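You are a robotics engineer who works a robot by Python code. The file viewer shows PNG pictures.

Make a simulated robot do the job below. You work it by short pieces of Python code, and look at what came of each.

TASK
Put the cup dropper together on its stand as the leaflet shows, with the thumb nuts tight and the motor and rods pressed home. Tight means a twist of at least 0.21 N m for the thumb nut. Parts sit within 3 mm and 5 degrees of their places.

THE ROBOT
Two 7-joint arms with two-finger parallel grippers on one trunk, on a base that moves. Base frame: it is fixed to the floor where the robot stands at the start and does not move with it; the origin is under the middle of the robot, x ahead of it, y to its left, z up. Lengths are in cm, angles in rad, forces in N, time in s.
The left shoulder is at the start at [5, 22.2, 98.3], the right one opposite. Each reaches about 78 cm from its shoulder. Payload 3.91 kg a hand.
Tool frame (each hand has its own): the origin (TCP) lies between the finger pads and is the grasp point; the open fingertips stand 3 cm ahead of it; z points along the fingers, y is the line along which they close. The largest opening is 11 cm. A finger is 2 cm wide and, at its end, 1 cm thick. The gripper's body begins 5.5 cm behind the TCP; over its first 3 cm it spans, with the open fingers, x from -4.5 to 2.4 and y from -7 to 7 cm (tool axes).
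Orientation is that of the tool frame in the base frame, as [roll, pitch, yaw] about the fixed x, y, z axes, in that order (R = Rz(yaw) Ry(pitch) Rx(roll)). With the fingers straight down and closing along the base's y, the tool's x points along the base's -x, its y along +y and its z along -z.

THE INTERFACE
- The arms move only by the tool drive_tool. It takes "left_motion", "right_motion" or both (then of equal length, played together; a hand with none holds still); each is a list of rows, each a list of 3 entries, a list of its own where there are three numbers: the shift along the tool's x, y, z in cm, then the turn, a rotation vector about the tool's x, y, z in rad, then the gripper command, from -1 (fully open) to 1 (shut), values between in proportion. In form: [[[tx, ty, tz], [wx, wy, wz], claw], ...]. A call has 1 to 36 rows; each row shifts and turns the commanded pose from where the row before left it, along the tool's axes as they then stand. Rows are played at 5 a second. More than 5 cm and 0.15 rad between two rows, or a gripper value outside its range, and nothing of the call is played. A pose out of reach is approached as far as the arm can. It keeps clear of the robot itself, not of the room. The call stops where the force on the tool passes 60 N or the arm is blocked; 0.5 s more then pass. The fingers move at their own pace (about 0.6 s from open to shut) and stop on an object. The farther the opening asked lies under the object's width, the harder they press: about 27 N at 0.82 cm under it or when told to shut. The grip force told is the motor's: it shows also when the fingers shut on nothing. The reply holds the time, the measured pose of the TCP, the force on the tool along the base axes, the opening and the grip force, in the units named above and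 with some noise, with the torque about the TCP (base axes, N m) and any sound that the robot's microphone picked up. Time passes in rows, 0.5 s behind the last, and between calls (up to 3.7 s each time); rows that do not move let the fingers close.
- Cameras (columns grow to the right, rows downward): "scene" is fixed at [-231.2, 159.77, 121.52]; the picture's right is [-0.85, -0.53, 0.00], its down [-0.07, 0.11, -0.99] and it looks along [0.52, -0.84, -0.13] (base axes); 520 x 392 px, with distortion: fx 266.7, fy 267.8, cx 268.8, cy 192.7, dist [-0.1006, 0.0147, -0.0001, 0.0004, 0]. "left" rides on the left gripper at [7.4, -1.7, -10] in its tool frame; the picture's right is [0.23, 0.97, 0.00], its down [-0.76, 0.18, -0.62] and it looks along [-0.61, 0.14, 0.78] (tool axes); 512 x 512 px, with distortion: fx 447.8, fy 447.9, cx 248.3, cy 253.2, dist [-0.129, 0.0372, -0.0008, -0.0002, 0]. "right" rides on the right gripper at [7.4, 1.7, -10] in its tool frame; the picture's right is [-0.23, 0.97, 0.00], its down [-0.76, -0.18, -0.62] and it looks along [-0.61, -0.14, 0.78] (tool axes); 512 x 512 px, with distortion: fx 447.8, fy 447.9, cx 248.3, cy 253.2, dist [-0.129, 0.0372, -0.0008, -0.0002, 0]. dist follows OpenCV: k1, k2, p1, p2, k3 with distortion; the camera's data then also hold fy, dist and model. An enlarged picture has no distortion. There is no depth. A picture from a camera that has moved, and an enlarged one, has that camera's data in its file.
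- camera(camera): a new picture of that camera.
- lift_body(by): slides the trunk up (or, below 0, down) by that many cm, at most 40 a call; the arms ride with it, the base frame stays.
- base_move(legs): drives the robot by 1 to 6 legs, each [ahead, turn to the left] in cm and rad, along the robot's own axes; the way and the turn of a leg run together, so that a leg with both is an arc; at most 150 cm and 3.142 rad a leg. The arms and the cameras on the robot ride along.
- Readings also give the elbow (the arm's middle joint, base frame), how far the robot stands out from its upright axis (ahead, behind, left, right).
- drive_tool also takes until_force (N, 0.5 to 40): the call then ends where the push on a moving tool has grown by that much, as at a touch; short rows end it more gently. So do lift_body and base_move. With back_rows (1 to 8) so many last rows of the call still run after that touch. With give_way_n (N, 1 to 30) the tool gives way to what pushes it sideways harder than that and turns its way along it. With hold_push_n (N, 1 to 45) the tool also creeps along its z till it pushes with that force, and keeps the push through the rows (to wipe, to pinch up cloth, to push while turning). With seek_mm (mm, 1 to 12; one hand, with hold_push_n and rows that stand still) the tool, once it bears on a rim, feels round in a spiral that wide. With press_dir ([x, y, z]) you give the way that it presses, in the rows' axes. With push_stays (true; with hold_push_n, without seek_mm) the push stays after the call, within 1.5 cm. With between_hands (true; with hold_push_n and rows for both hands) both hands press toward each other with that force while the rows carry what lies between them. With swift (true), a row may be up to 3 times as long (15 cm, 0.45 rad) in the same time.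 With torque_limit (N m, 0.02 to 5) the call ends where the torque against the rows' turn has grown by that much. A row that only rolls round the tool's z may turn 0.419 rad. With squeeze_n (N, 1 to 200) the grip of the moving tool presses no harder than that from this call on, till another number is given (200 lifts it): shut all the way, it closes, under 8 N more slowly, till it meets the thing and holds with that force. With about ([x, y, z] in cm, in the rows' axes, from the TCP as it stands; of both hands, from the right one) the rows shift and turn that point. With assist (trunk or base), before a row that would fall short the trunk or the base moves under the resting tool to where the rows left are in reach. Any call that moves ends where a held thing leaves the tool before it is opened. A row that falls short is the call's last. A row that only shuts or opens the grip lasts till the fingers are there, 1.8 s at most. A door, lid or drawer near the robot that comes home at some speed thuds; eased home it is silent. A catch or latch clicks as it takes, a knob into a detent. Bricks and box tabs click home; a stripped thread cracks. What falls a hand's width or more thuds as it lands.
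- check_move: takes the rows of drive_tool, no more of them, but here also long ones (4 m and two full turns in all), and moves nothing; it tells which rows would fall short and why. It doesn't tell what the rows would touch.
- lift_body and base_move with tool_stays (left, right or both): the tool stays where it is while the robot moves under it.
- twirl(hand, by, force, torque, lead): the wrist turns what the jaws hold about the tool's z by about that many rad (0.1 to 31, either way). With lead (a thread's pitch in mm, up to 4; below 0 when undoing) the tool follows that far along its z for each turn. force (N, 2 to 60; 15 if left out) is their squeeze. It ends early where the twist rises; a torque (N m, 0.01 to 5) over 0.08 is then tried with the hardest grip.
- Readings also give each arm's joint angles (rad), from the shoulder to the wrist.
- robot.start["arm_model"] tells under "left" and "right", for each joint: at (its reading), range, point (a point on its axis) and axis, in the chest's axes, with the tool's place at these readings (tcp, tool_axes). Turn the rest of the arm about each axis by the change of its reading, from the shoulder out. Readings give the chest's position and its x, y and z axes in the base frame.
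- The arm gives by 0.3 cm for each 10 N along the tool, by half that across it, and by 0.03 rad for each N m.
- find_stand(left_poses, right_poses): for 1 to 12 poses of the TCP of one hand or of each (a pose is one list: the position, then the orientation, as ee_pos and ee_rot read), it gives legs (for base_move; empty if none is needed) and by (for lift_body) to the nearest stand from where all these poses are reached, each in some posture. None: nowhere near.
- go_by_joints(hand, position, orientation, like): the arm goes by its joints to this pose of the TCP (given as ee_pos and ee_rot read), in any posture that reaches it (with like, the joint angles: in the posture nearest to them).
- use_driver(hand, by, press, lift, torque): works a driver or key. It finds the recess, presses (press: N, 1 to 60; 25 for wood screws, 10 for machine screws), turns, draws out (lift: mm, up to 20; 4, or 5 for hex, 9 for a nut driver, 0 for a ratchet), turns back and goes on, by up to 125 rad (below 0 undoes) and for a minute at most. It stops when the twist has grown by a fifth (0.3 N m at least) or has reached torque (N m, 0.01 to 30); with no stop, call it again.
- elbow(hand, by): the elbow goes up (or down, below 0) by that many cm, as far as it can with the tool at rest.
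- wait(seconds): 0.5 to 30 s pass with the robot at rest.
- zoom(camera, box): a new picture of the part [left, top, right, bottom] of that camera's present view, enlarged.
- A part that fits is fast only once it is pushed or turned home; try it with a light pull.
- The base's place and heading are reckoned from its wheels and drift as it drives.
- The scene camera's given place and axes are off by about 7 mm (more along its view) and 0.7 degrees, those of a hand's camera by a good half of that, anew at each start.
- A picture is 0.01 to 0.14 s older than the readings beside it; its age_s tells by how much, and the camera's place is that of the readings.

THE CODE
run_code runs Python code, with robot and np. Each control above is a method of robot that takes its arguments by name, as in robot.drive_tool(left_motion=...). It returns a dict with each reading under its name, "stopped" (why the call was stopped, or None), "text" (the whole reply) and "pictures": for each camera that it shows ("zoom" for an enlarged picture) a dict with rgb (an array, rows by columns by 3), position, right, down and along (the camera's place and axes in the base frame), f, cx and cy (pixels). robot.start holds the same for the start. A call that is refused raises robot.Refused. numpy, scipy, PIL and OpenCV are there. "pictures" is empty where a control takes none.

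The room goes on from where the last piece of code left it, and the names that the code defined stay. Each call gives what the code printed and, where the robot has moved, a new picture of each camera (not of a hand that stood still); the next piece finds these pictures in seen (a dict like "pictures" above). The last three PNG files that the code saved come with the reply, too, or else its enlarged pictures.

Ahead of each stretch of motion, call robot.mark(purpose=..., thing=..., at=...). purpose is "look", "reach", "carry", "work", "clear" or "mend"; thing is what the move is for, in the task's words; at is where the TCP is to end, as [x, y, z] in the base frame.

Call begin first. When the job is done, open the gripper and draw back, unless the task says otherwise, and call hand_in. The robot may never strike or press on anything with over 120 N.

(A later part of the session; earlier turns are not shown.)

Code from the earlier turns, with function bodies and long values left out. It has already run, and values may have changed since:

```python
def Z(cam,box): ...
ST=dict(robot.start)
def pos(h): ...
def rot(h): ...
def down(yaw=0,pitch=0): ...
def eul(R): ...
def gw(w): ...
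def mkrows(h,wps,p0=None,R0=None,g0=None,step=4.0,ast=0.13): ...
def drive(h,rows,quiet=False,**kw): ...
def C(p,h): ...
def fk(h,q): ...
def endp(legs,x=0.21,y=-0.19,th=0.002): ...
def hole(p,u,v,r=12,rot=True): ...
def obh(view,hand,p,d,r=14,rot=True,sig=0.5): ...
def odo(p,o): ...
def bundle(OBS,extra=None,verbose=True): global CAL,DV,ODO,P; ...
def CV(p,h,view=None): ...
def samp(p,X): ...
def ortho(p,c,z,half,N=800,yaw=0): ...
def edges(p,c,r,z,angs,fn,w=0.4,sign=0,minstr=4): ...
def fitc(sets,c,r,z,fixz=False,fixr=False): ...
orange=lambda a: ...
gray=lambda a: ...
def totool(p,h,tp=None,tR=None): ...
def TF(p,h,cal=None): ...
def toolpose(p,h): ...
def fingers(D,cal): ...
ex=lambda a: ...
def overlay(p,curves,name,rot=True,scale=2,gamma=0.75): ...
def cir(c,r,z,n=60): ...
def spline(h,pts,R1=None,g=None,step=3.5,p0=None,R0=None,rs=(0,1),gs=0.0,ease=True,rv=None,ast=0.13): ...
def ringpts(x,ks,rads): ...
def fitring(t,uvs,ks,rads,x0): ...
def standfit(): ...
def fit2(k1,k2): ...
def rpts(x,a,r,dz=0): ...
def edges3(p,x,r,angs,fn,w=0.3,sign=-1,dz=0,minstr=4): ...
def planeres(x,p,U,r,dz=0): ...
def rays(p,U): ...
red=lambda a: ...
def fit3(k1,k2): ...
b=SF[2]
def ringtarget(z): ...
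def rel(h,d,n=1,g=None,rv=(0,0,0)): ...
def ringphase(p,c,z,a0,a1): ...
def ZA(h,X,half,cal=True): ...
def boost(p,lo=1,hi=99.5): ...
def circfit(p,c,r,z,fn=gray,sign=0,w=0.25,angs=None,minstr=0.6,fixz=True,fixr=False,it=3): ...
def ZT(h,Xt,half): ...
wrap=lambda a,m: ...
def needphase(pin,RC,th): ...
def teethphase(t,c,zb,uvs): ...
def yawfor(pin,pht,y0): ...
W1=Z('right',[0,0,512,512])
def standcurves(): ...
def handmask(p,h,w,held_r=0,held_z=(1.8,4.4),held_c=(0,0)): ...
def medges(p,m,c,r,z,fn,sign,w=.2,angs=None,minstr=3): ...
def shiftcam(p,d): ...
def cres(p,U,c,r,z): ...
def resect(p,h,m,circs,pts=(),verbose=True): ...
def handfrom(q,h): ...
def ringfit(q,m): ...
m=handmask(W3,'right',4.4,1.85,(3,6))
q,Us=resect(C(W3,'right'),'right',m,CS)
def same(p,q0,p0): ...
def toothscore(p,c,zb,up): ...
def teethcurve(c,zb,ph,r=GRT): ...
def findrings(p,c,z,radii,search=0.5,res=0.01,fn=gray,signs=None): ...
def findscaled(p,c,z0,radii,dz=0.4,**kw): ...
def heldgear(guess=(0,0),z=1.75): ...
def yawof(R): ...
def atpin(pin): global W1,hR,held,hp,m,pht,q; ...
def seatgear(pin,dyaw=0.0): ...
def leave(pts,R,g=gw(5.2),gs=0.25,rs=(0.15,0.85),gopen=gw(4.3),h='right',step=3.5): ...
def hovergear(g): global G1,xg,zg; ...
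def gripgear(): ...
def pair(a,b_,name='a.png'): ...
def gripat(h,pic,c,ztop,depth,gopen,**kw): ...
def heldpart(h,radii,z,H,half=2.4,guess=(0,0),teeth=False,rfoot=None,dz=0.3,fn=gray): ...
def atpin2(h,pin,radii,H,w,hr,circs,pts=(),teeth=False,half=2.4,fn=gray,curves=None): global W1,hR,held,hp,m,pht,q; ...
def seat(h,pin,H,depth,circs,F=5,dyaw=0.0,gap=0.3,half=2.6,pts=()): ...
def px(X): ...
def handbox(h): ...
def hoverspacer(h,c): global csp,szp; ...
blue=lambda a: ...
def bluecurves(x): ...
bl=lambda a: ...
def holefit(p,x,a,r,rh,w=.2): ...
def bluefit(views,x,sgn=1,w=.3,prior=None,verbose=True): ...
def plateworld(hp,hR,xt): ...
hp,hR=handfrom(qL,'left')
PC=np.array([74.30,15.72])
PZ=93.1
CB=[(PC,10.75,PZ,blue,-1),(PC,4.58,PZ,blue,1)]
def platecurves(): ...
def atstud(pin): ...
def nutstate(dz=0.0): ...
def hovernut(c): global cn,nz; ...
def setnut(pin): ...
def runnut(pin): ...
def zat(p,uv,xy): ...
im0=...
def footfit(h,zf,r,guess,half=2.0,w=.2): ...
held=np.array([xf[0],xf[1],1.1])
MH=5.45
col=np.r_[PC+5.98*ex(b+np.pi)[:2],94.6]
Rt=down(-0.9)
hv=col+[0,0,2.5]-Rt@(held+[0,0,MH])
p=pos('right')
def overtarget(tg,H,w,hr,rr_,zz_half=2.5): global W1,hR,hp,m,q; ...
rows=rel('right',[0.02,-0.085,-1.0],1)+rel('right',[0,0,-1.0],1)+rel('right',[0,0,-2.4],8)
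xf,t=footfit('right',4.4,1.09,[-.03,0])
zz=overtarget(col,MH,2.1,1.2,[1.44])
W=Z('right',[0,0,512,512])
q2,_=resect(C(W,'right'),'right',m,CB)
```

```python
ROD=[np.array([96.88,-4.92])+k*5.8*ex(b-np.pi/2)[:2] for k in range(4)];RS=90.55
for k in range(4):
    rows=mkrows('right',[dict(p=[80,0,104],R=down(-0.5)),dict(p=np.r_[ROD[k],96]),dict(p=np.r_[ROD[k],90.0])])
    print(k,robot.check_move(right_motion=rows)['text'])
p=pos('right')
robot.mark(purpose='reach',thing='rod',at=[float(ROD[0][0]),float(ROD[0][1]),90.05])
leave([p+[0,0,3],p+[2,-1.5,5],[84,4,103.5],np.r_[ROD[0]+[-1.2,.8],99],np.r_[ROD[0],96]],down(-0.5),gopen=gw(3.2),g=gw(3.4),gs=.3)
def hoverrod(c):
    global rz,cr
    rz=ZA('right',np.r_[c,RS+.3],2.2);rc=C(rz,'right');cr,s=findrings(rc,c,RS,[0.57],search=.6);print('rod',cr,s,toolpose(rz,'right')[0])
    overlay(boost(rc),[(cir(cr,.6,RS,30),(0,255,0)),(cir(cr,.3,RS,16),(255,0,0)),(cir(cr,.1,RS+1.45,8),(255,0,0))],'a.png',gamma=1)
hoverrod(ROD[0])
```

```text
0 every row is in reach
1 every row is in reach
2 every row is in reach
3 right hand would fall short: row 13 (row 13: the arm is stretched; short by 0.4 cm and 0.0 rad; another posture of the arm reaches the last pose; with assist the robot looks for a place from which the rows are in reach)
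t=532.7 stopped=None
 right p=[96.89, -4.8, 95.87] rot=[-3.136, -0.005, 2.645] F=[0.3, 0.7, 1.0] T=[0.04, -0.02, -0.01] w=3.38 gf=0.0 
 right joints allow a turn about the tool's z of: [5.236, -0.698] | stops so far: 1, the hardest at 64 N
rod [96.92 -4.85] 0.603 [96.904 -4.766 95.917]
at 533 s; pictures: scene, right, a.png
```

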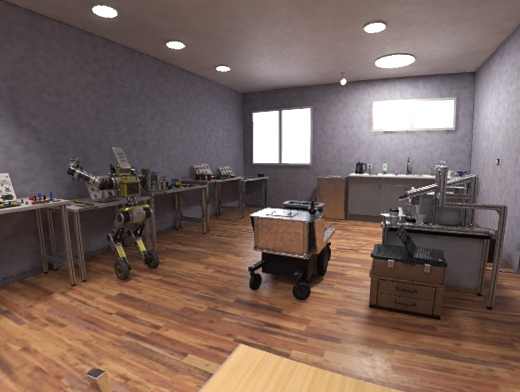

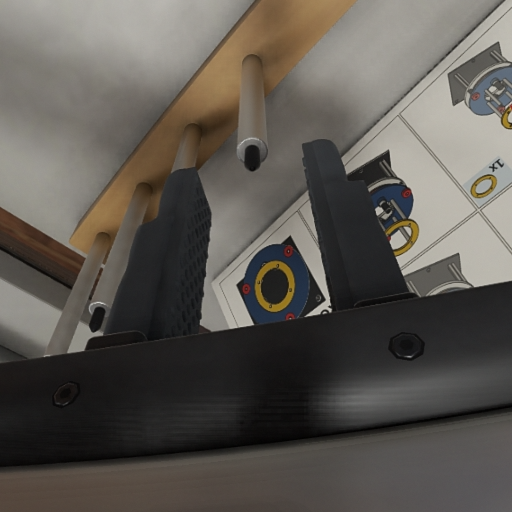

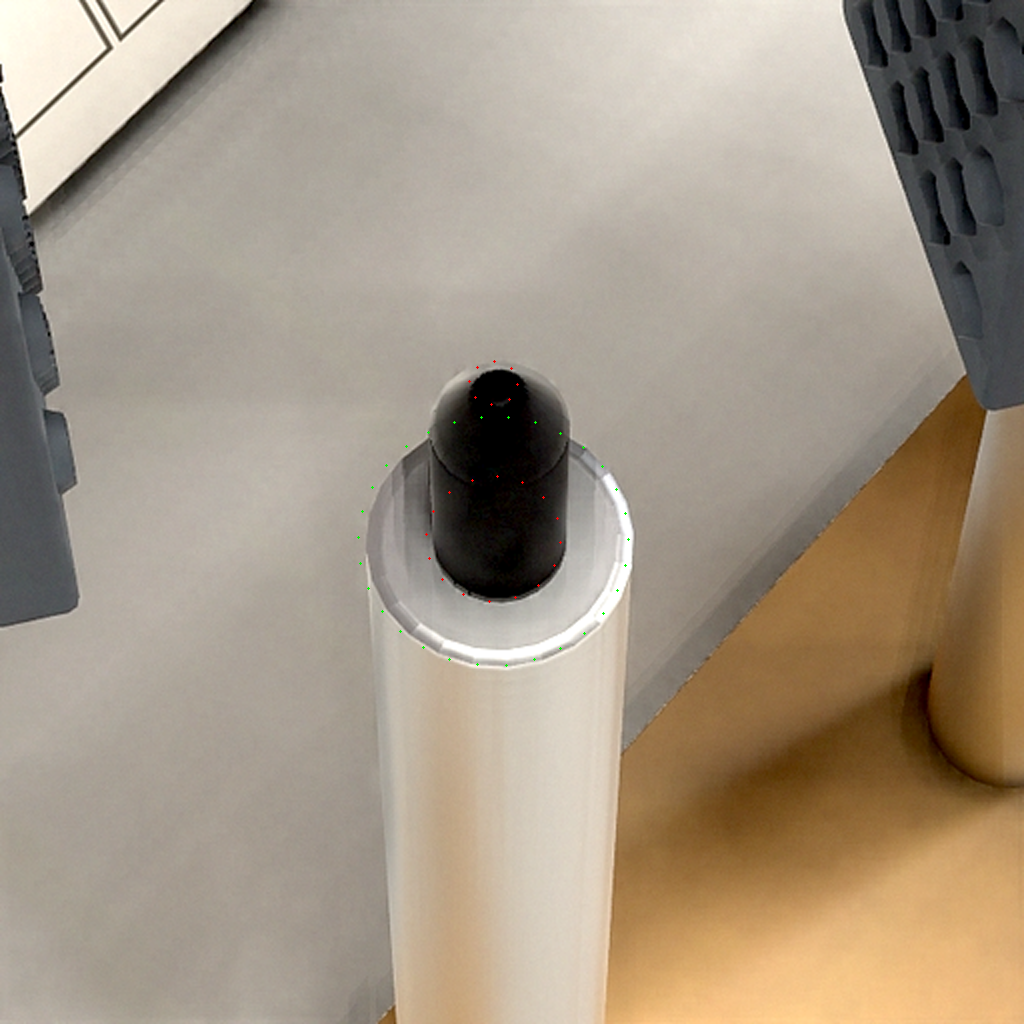

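```python
RL=11.95
def griprod():
    global held,im0
    tp,tR=toolpose(rz,'right');tp[2]=(tp[2]+pos('right')[2])/2
    d=np.r_[cr,RS]-(tp+tR@[0,0,-0.5]);g=gw(3.0)
    rows=rel('right',d*[1,1,0.4],1,g=g)+rel('right',d*[0,0,0.45],1,g=g)+rel('right',d*[0,0,0.15],1,g=g)+rel('right',[0,0,0],2,g=1.0)
    drive('right',rows);assert 0.9<ST['right_gripper_width']<1.35
    held,_,im0=heldpart('right',[.57],-0.5,RL,half=3.0,dz=0,rfoot=.59) if False else (np.array([0,0,-.5]),0,0)
    Hh=ZT('right',[0,0,-.5],1.6);c,s=findrings(TF(Hh,'right'),(0,0),-.5,[.57]);held=np.r_[c,-.5];print('held',held,s)
HOLE={a:np.r_[PC+5.28*ex(b+np.radians(a))[:2],PZ] for a in(45,135,225,315)}
def overhole(tg):
    global held,hp,hR,q,m,W1,foot_t
    Hh=ZT('right',[0,0,-.5],1.6);c,s=findrings(TF(Hh,'right'),held[:2],-.5,[.57],search=.3)
    xf,t=footfit('right',RL-.5,.59,c,half=2.2,w=.25);foot_t=np.array([xf[0],xf[1],RL-.5]);print('top',c,s)
    W1=Z('right',[0,0,512,512]);m=handmask(W1,'right',1.15,.7,(-2,RL))
    q,Us=resect(C(W1,'right'),'right',m,CB);hp,hR=handfrom(q,'right')
    zz=same(ZT('right',hR.T@(tg-hp)-[0,0,.8],2.2),q,None)
    ch,s=findrings(zz,tg,PZ,[.34],search=.25,fn=bl,signs=[1])
    print('reading',pos('right'),'fit',hp,np.round(eul(hR),4),'foot - hole',hp+hR@foot_t-tg,'hole seen',ch-tg[:2],s)
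    pair(overlay(boost(zz),[(cir(tg,.34,PZ,24),(0,255,0)),(hp+cir(foot_t,xf[2],foot_t[2],30)@hR.T,(255,0,0))],None,gamma=1),overlay(q,platecurves(),None))
griprod()
tg=HOLE[135];Rt=down(-0.4);hv=tg+[0,0,2.6]-Rt@(held+[0,0,RL]);p=pos('right')
robot.mark(purpose='carry',thing='rod',at=(hv-[0,0,2.5]).tolist())
rows=rel('right',[0,0,0.7],1)+rel('right',[0,0,1.8],1)
rows+=spline('right',[[95.5,-3.5,100],[88,3,109],[78,12.5,110],hv+[1.2,-0.9,1.8],hv],Rt,p0=p+[0,0,2.5],rs=(0.25,0.9),step=3.4)
print(len(rows),robot.check_move(right_motion=rows)['text'])
r=drive('right',rows);overhole(tg)
```

```text
t=534.4 stopped=None
 right p=[97.0, -4.97, 90.03] rot=[-3.136, -0.005, 2.645] F=[0.0, 0.3, -0.1] T=[0.01, -0.01, 0.03] w=1.09 gf=27.5 
 right joints allow a turn about the tool's z of: [5.236, -0.873] | stops so far: 1, the hardest at 64 N
held [-0.5 -0.2 -0.5] 0.334
17 every row is in reach
t=538.4 stopped=None
 right p=[69.66, 19.35, 107.28] rot=[3.141, 0.003, 2.74] F=[0.4, 0.6, -0.8] T=[0.04, 0.02, 0.02] w=1.09 gf=27.2 
 right joints allow a turn about the tool's z of: [2.269, -1.745] | stops so far: 1, the hardest at 64 N
foot [-0.138 -0.282  0.399 11.45 ] 0.021 40
top [-0.53 -0.37] 0.337
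resect [ 0.07 -0.01 -0.05] [0.0013, -0.0016, 0.0001] [(96, 0.001, 0.015), (33, 0.003, 0.016)]
reading [ 69.66  19.35 107.28] fit [ 69.654  19.32  107.235] [3.139 0.003 2.739] foot - hole [-0.434  0.041  2.685] hole seen [0.18 0.19] 0.213
at 538 s; pictures: scene, right, a.png
```

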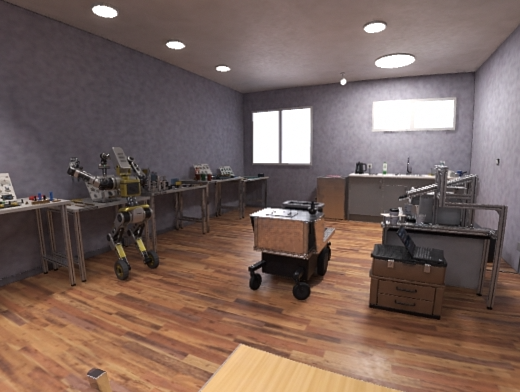

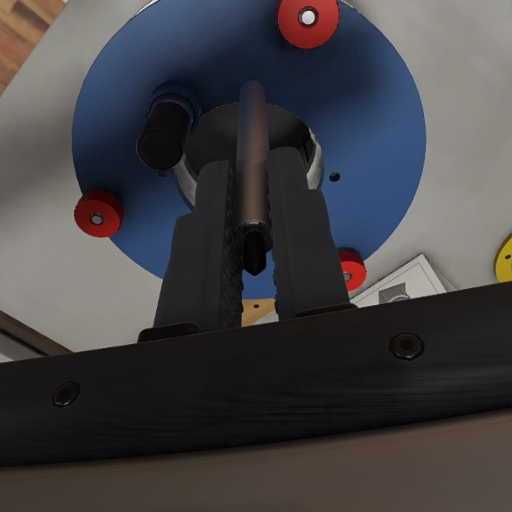

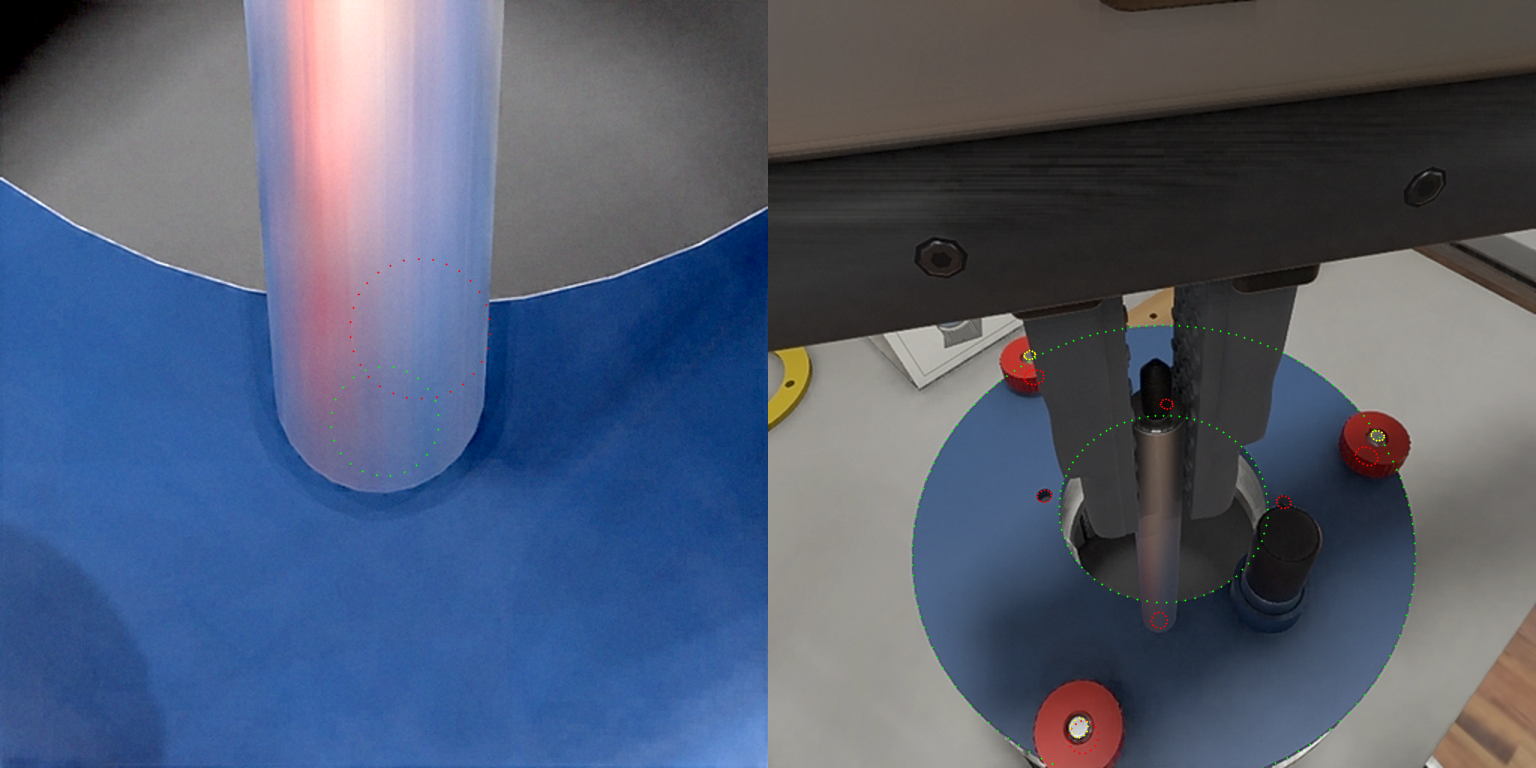

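```python
Ht=ZT('right',[0,0,-.8],1.6);tt=TF(Ht,'right');Hf=ZT('right',[0,0,11.5],2.0);tf=TF(Hf,'right')
pair(overlay(boost(tt),[(cir((0,0),.59,-.5,30),(0,255,0)),(cir((0,0),.3,-.5,16),(255,0,0))],None,gamma=1),overlay(boost(tf),[(cir((0,0),.59,11.45,30),(0,255,0))],None,gamma=1))
```

```text
at 538 s; pictures: a.png
```

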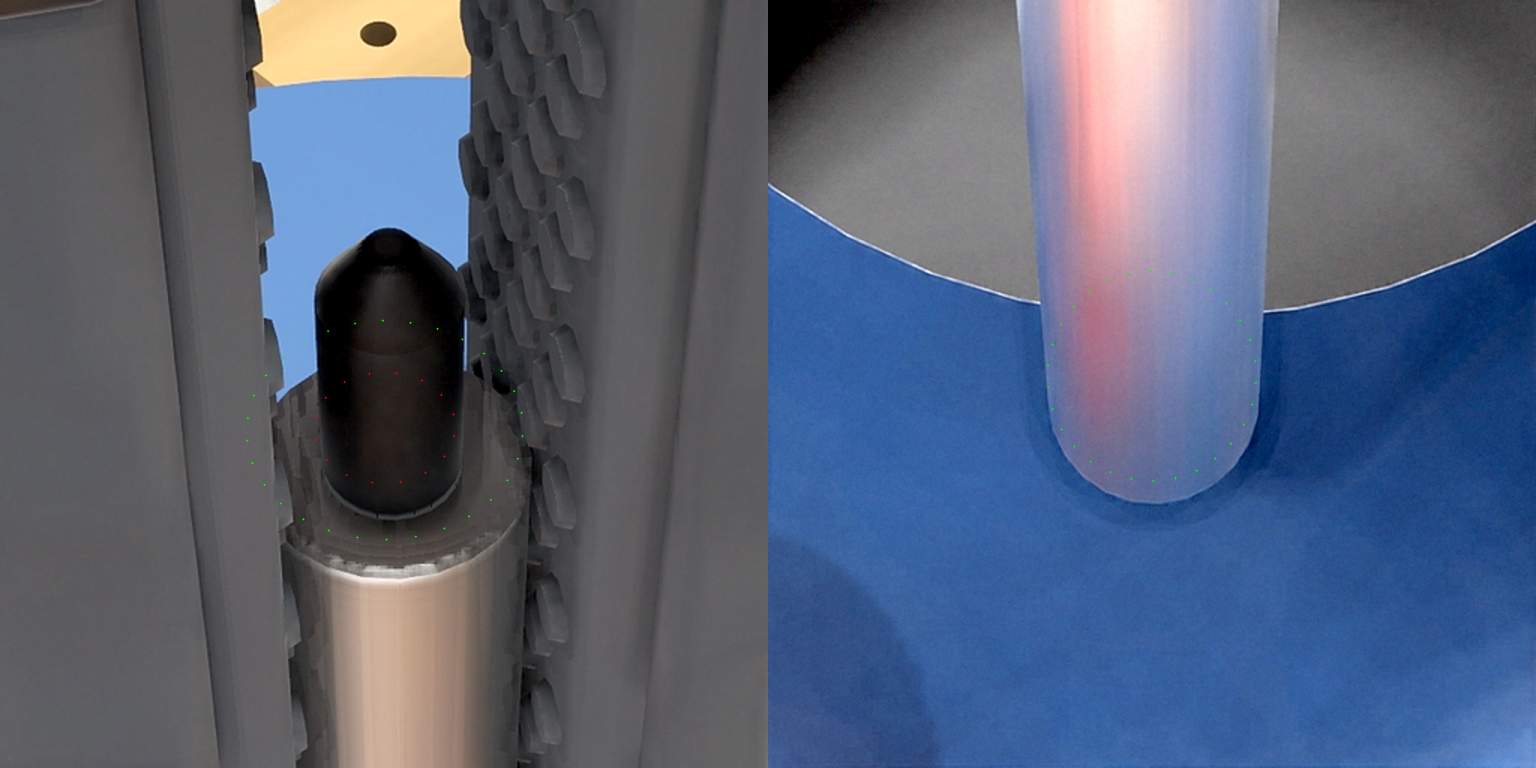

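```python
def rodfoot(guess=(0.05,0.0),zf=11.5):
    Hf=ZT('right',[0,0,zf],2.0);t=TF(Hf,'right');az=np.arctan2(t['position'][1],t['position'][0]);an=az+np.radians(np.arange(-90,91,5.))
    best=None
    for dx in np.arange(-.45,.46,.02):
        for dy in np.arange(-.12,.13,.02):
            c=np.array([dx,dy]);a=np.stack([c[0]+.57*np.cos(an),c[1]+.57*np.sin(an),0*an+zf],-1);o=np.stack([c[0]+.63*np.cos(an),c[1]+.63*np.sin(an),0*an+zf],-1)
            S_=samp(t,np.stack([a,o]));dd=np.linalg.norm(S_[0]-S_[1],axis=-1);s=np.nanmean(dd/(dd+12))
            if best is None or s>best[0]: best=(s,c)
    x,e,n=circfit(t,best[1],.6,zf,w=.06,angs=an,minstr=.5,fixr=True,it=2);print('foot',x,e,n,round(best[0],2))
    return np.array([x[0],x[1],zf]),t
def overhole(tg,show=True):
    global hp,hR,q,m,W1,foot_t
    foot_t,t=rodfoot()
    W1=Z('right',[0,0,512,512]);m=handmask(W1,'right',1.15,.7,(-2,RL))
    q,Us=resect(C(W1,'right'),'right',m,CB);hp,hR=handfrom(q,'right')
    zz=same(ZT('right',hR.T@(tg-hp)-[0,0,.8],2.2),q,None)
    print('reading',pos('right'),'fit',hp,np.round(eul(hR),4),'foot - hole',hp+hR@foot_t-tg)
    if show: pair(overlay(boost(zz),[(cir(tg,.34,PZ,24),(0,255,0)),(hp+cir(foot_t,.6,foot_t[2],30)@hR.T,(255,0,0))],None,gamma=1),overlay(q,platecurves(),None))
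overhole(tg,False)
off=hp+hR@foot_t-tg
r=drive('right',rel('right',[-off[0],-off[1],-0.5],1)+rel('right',[0,0,-0.5],1))
overhole(tg)
```

```text
foot [ 0.096  0.01   0.6   11.5  ] 0.002 37 0.64
resect [ 0.06  0.   -0.06] [0.0009, -0.0019, 0.0002] [(96, 0.002, 0.015), (33, 0.006, 0.014)]
reading [ 69.66  19.35 107.28] fit [ 69.648  19.325 107.234] [3.14  0.003 2.739] foot - hole [-0.537  0.401  2.634]
t=539.2 stopped=None
 right p=[70.26, 18.92, 106.24] rot=[3.141, 0.003, 2.74] F=[-0.4, 0.2, -1.0] T=[0.0, -0.01, -0.04] w=1.09 gf=27.0 
 right joints allow a turn about the tool's z of: [2.443, -1.745] | stops so far: 1, the hardest at 64 N
foot [ 0.097  0.007  0.6   11.5  ] 0.002 37 0.72
resect [ 0.06 -0.08 -0.07] [0.0013, -0.0017, -0.0001] [(91, -0.0, 0.015), (38, 0.004, 0.014)]
reading [ 70.26  18.92 106.24] fit [ 70.278  18.961 106.257] [3.139 0.004 2.739] foot - hole [0.098 0.037 1.656]
at 539 s; pictures: scene, right, a.png
```

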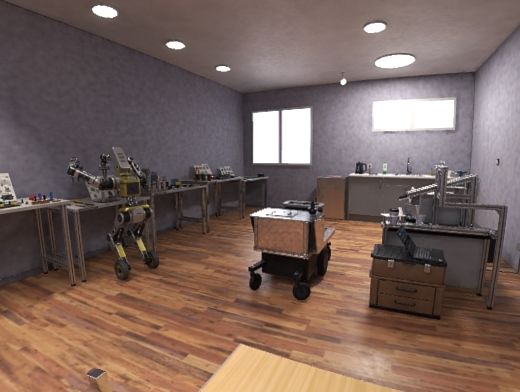

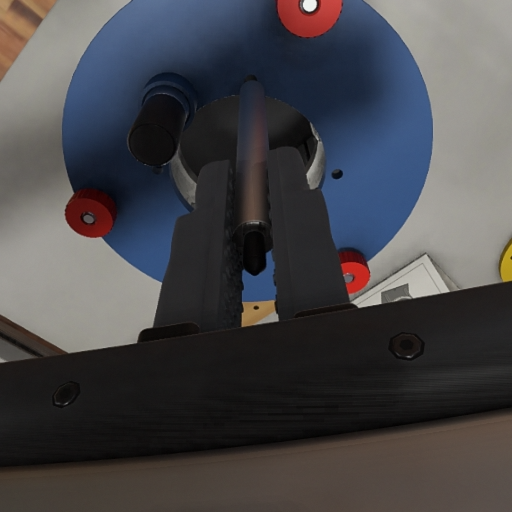

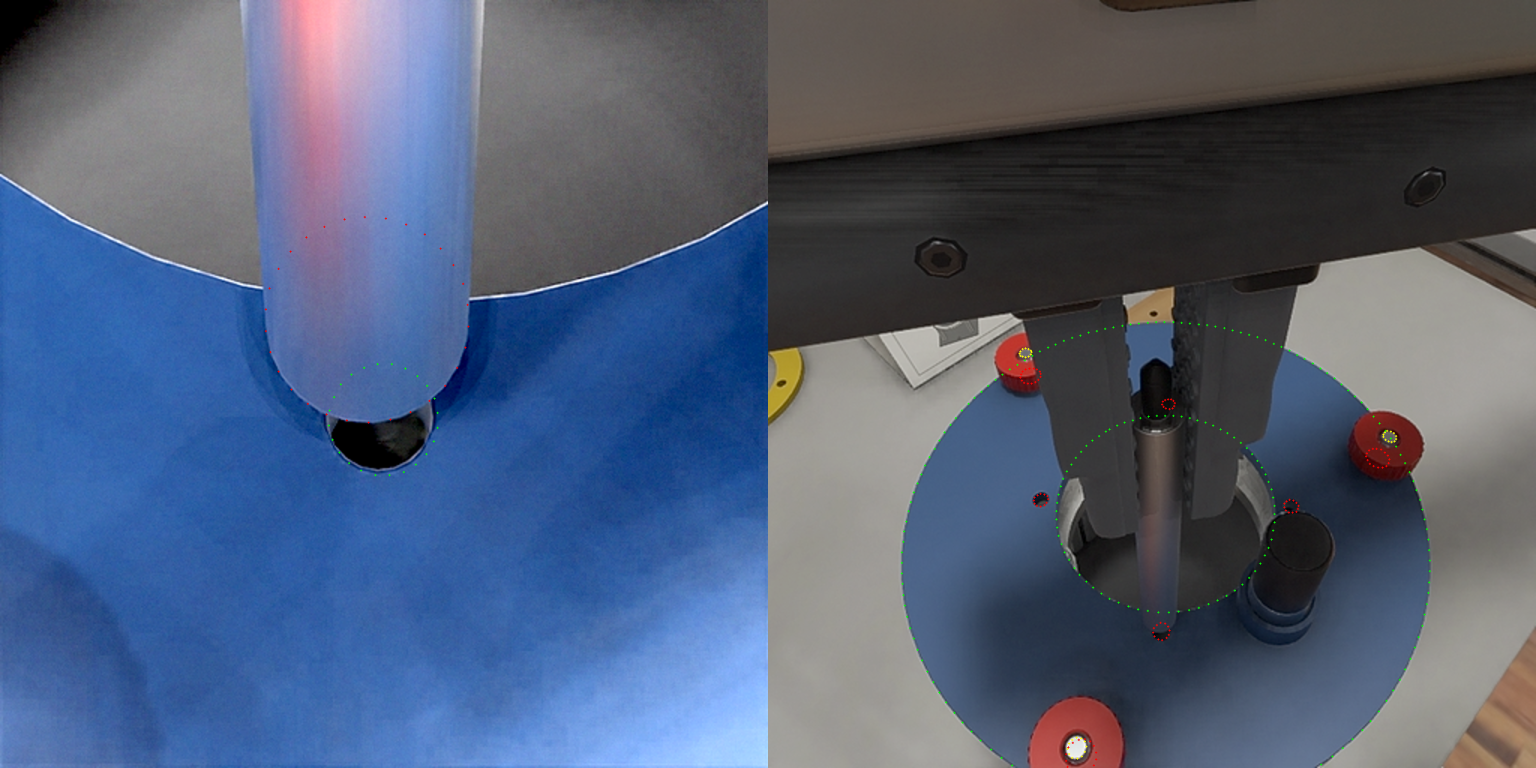

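```python
def lowerrod(tg,F=10,bias=(0,0)):
    off=hp+hR@foot_t-tg-np.r_[bias,0]
    rows=rel('right',[-off[0],-off[1],-(off[2]-1.3)],1)+rel('right',[0,0,-1.9],7)
    r=drive('right',rows,until_force=F);overhole(tg);return r
r=lowerrod(tg,bias=(.025,.01))
```

```text
t=541.4 stopped=stopped in row 8 (right hand): the force on the tool changed by as much as was asked; the commanded pose now lies on the row's line, as far along as the tool got
 right p=[70.29, 18.96, 104.59] rot=[3.139, 0.004, 2.738] F=[0.5, -0.9, 0.4] T=[0.01, 0.15, -0.04] w=1.09 gf=27.5 
 right joints allow a turn about the tool's z of: [2.793, -1.92] | heard: snap | stops so far: 1, the hardest at 64 N | stopped in row 8 (right hand): the force on the tool changed by as much as was asked; the commanded pose now lies on the row's line, as far along as the tool got
foot [ 0.161 -0.012  0.6   11.5  ] 0.002 37 0.67
resect [-0.01 -0.08  0.02] [0.0013, -0.0015, -0.0003] [(93, -0.0, 0.013), (32, -0.005, 0.012)]
reading [ 70.29  18.96 104.59] fit [ 70.291  18.933 104.671] [3.139 0.003 2.737] foot - hole [0.037 0.019 0.071]
at 541 s; pictures: scene, right, a.png
```

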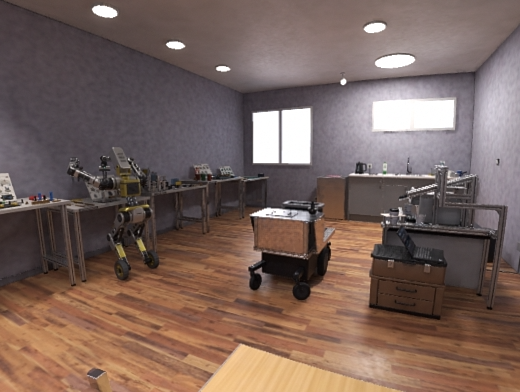

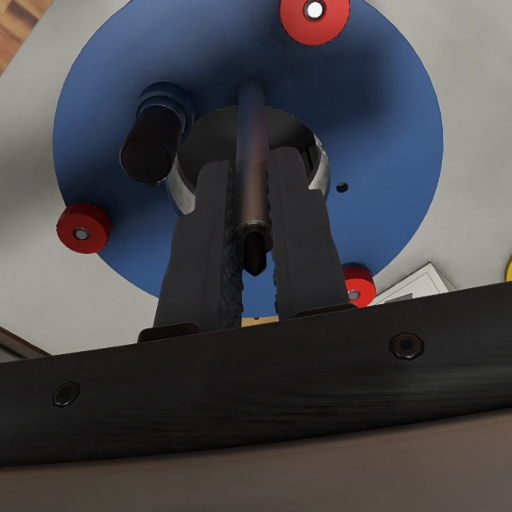

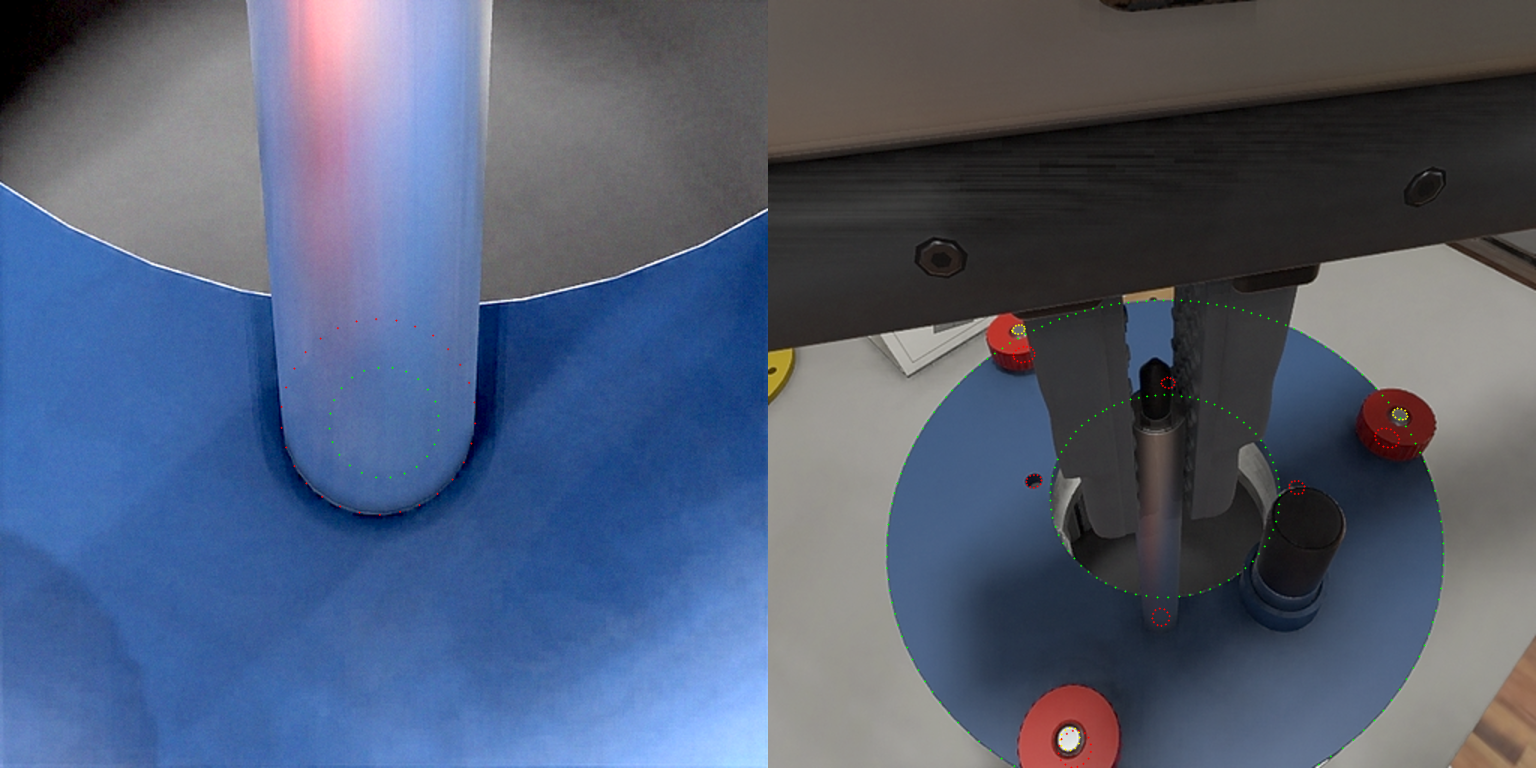

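```python
print(pos('right'),eul(rot('right')) if True else None)
print(ROD,HOLE)
p=robot.camera(camera='right')['pictures']['right']
from PIL import Image
Image.fromarray(p['rgb']).save('r.png')
```

```text
[ 70.29  18.96 104.59] [3.139, 0.0040000000000000036, 2.738]
[array([96.88, -4.92]), array([ 97.578, -10.678]), array([ 98.277, -16.436]), array([ 98.975, -22.193])] {45: array([77.557, 19.876, 93.1  ]), 135: array([70.144, 18.977, 93.1  ]), 225: array([71.043, 11.564, 93.1  ]), 315: array([78.456, 12.463, 93.1  ])}
at 541 s; pictures: r.png
```

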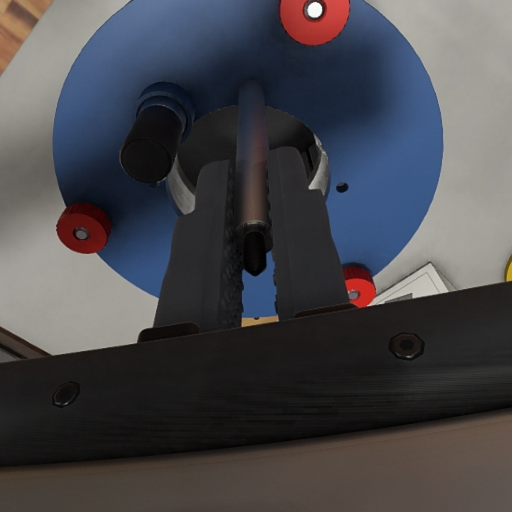

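```python
robot.mark(purpose='work',thing='rod',at=[70.3,19.0,104.7])
z0=pos('right')[2]
r=drive('right',rel('right',[0,0,0.6],6),until_force=4)
print(z0,pos('right'))
```

```text
t=542.6 stopped=stopped in row 4 (right hand): the force on the tool changed by as much as was asked; the commanded pose now lies on the row's line, as far along as the tool got
 right p=[70.3, 18.96, 104.59] rot=[3.141, 0.003, 2.74] F=[0.0, -0.2, -0.7] T=[-0.01, 0.07, 0.02] w=1.09 gf=27.2 
 right joints allow a turn about the tool's z of: [2.793, -1.92] | stops so far: 1, the hardest at 64 N | stopped in row 4 (right hand): the force on the tool changed by as much as was asked; the commanded pose now lies on the row's line, as far along as the tool got
104.59 [ 70.3   18.96 104.59]
at 543 s; pictures: scene
```

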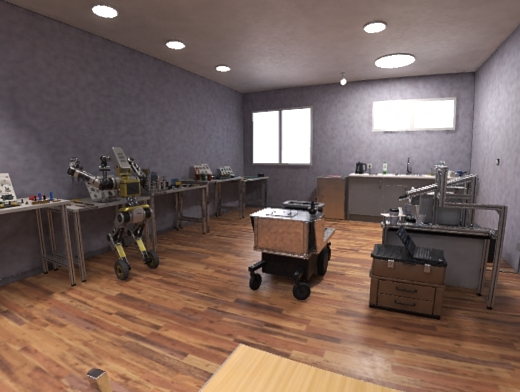

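```python
robot.mark(purpose='reach',thing='rod',at=[ROD[1][0],ROD[1][1],90.05])
p=pos('right')
r=leave([p+[0,0,3.5],p+[1.0,-1.0,6.5],[80,9,110],[93,-6,102],np.r_[ROD[1],96]],down(-0.5),g=gw(3.4),gopen=gw(3.4))
hoverrod(ROD[1])
```

```text
t=547.0 stopped=None
 right p=[97.39, -10.7, 96.04] rot=[3.138, 0.001, 2.646] F=[0.1, -0.2, 0.8] T=[0.0, -0.03, 0.03] w=3.41 gf=0.0 
 right joints allow a turn about the tool's z of: [5.411, -0.698] | stops so far: 1, the hardest at 64 N
rod [ 97.638 -10.628] 0.637 [ 97.336 -10.596  96.014]
at 547 s; pictures: scene, right, a.png
```

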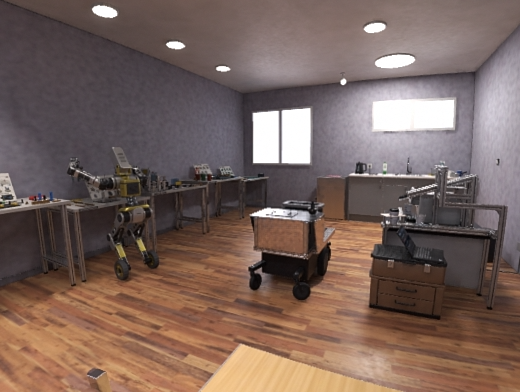

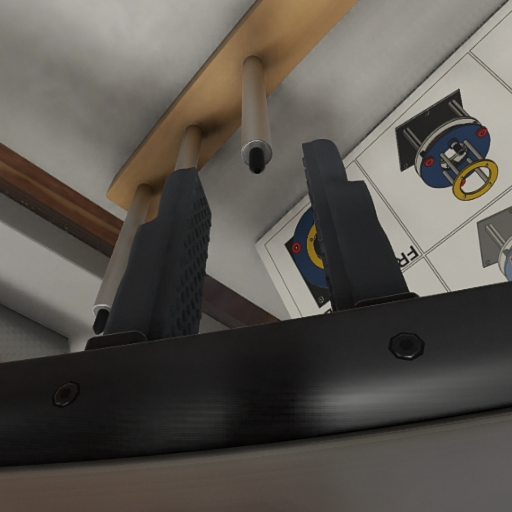

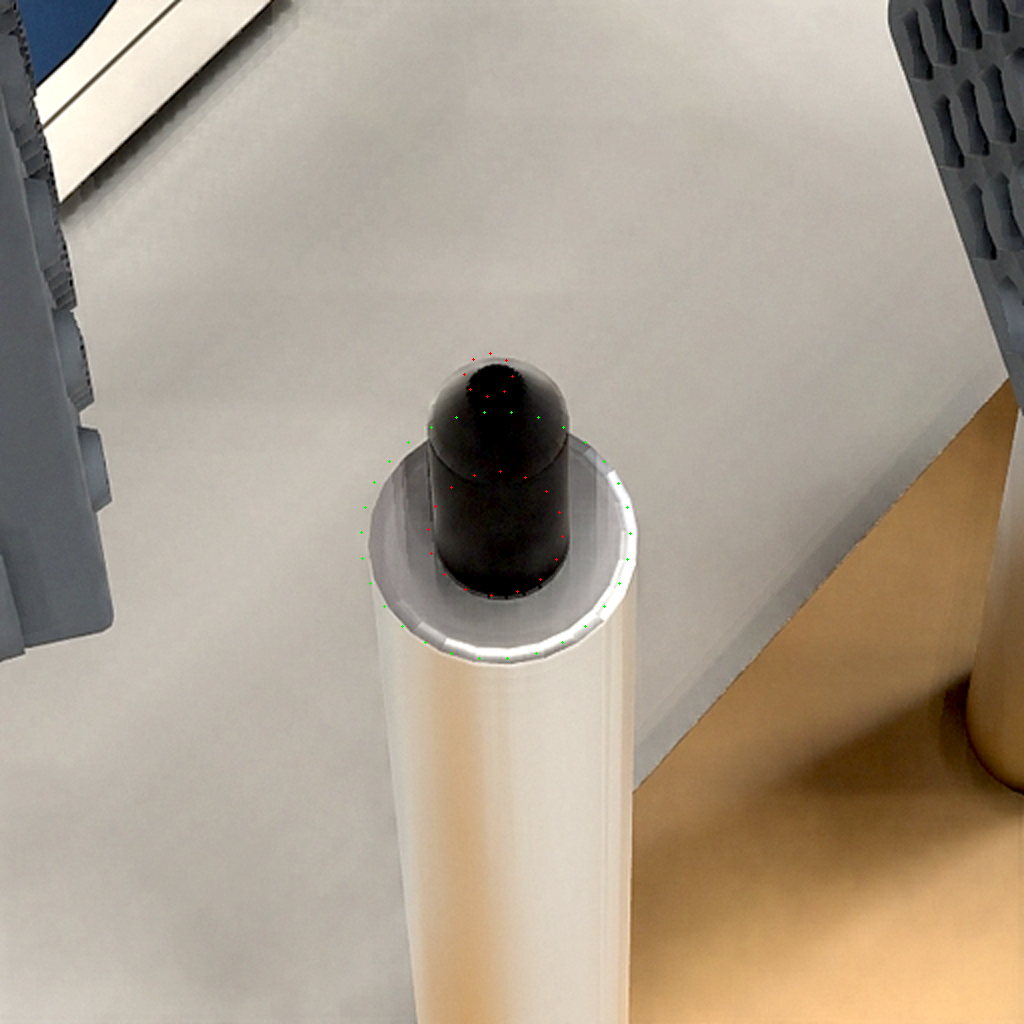

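```python
griprod()
held=np.array([0.05,0,-0.5])
p=robot.camera(camera='right')['pictures']['right']
```

```text
t=548.7 stopped=None
 right p=[97.67, -10.73, 89.94] rot=[3.14, 0.001, 2.643] F=[0.4, -0.4, 0.6] T=[-0.1, 0.04, 0.0] w=1.1 gf=27.0 
 right joints allow a turn about the tool's z of: [5.411, -0.698] | stops so far: 1, the hardest at 64 N
held [-0.01 -0.09 -0.5 ] 0.323
at 549 s; pictures: scene, right, 543_zoom.png
```

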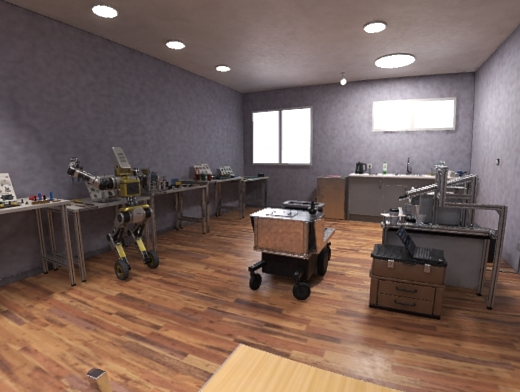

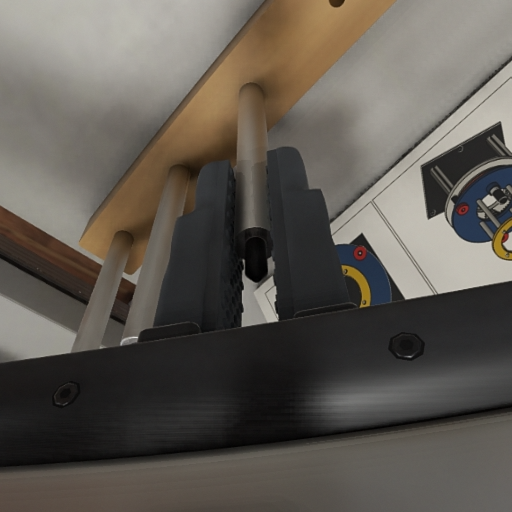

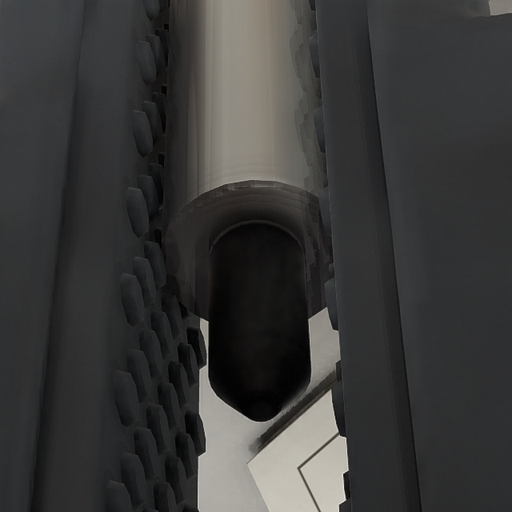

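```python
tg=HOLE[45];Rt=down(-0.4);held=np.array([0.03,0,-0.55])
hv=tg+[0,0,2.1]-Rt@(held+[0,0,RL])
robot.mark(purpose='carry',thing='rod',at=[tg[0],tg[1],104.55])
p=pos('right');R=rot('right')
rows=rel('right',[0,0,2.5],2)+spline('right',[p+[-0.5,0.6,7],[94.5,-6,103],[89,2,109.3],[82,13,110],hv+[0.3,-0.6,2.2],hv],Rt,p0=p+[0,0,2.5],R0=R,rs=(0.1,0.8))
r=drive('right',rows)
overhole(tg)
```

```text
t=552.7 stopped=None
 right p=[77.74, 19.95, 106.7] rot=[3.14, -0.003, 2.737] F=[-0.1, -0.6, 0.0] T=[-0.03, -0.04, 0.03] w=1.1 gf=26.9 
 right joints allow a turn about the tool's z of: [4.538, -1.571] | stops so far: 1, the hardest at 64 N
foot [ 0.01  -0.029  0.6   11.5  ] 0.001 37 0.72
resect [ 0.04 -0.08 -0.09] [0.0002, -0.0003, 0.0001] [(51, 0.006, 0.022), (77, -0.012, 0.02)]
reading [ 77.74  19.95 106.7 ] fit [ 77.873  19.949 106.787] [ 3.139 -0.006  2.737] foot - hole [0.242 0.099 2.187]
at 553 s; pictures: scene, right, a.png
```

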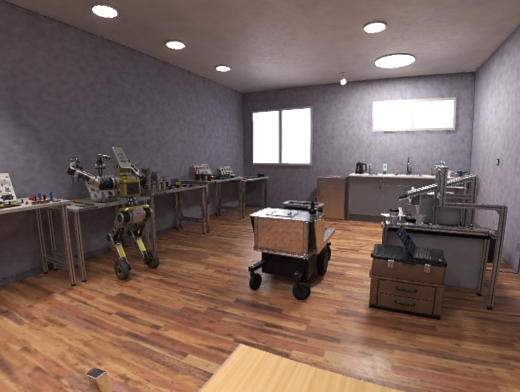

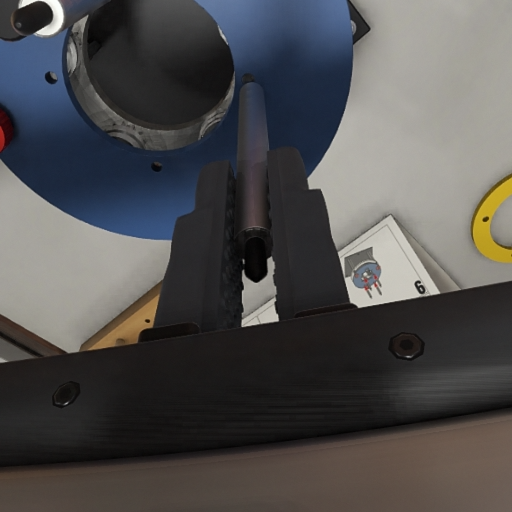

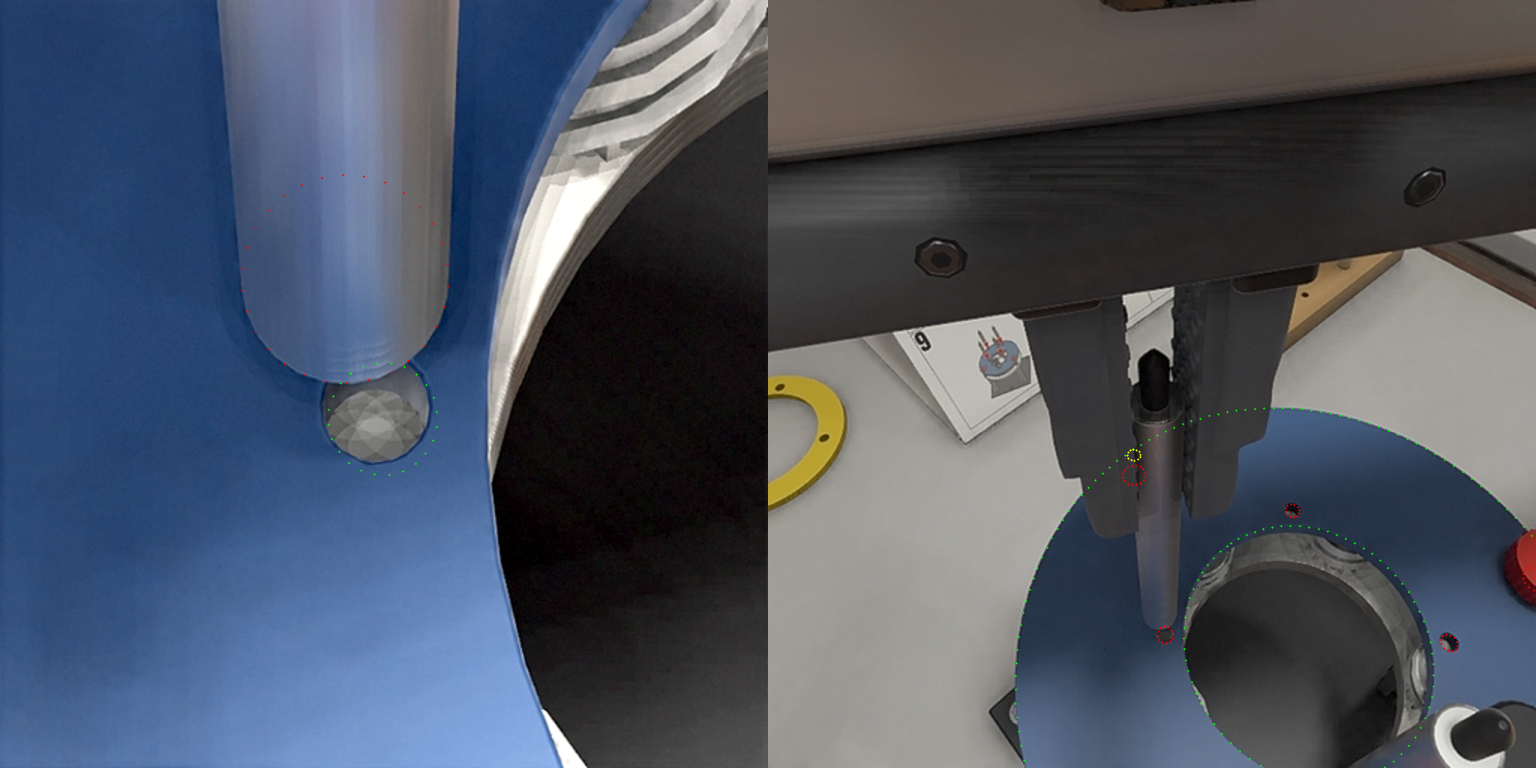

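```python
zz=same(ZT('right',hR.T@(tg-hp)-[0,0,.8],2.2),q,None)
az=np.arctan2(*(zz['position']-tg)[[1,0]])
x,e,n=circfit(zz,tg[:2]+[.07,0],.34,PZ,w=.08,angs=az+np.radians(np.arange(-100,101,5.)),minstr=.5,fixr=True,it=2)
bias=x[:2]-tg[:2];print(x,e,n,bias)
assert np.linalg.norm(bias)<.15
robot.mark(purpose='work',thing='rod',at=[tg[0],tg[1],104.5])
r=lowerrod(tg,F=10,bias=bias*0.8);print(r['text'][-300:])
```

```text
[77.649 19.869  0.34  93.1  ] 0.004 41 [ 0.092 -0.007]
t=555.3 stopped=stopped in row 8 (right hand): the force on the tool changed by as much as was asked; the commanded pose now lies on the row's line, as far along as the tool got
 right p=[77.76, 19.84, 104.48] rot=[3.14, -0.001, 2.737] F=[0.5, 0.7, 0.3] T=[0.01, -0.07, -0.05] w=1.1 gf=26.6 
 right joints allow a turn about the tool's z of: [4.363, -1.571] | heard: snap | stops so far: 1, the hardest at 64 N | stopped in row 8 (right hand): the force on the tool changed by as much as was asked; the commanded pose now lies on the row's line, as far along as the tool got
foot [-0.008 -0.027  0.6   11.5  ] 0.003 37 0.76
resect [-0.01  0.14 -0.11] [-0.0007, -0.0001, 0.0] [(47, 0.007, 0.017), (69, -0.007, 0.014)]
reading [ 77.76  19.84 104.48] fit [ 77.704  19.834 104.517] [ 3.139 -0.003  2.738] foot - hole [ 0.119 -0.03  -0.083]
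8.32]
chest axes: [[0.9999, -0.0107, 0.0], [0.0107, 0.9999, -0.0001], [0.0, 0.0001, 1.0]]
heard: snap
stops so far: 1, the hardest at 64 N
stopped in row 8 (right hand): the force on the tool changed by as much as was asked; the commanded pose now lies on the row's line, as far along as the tool got
at 555 s; pictures: scene, right, a.png
```

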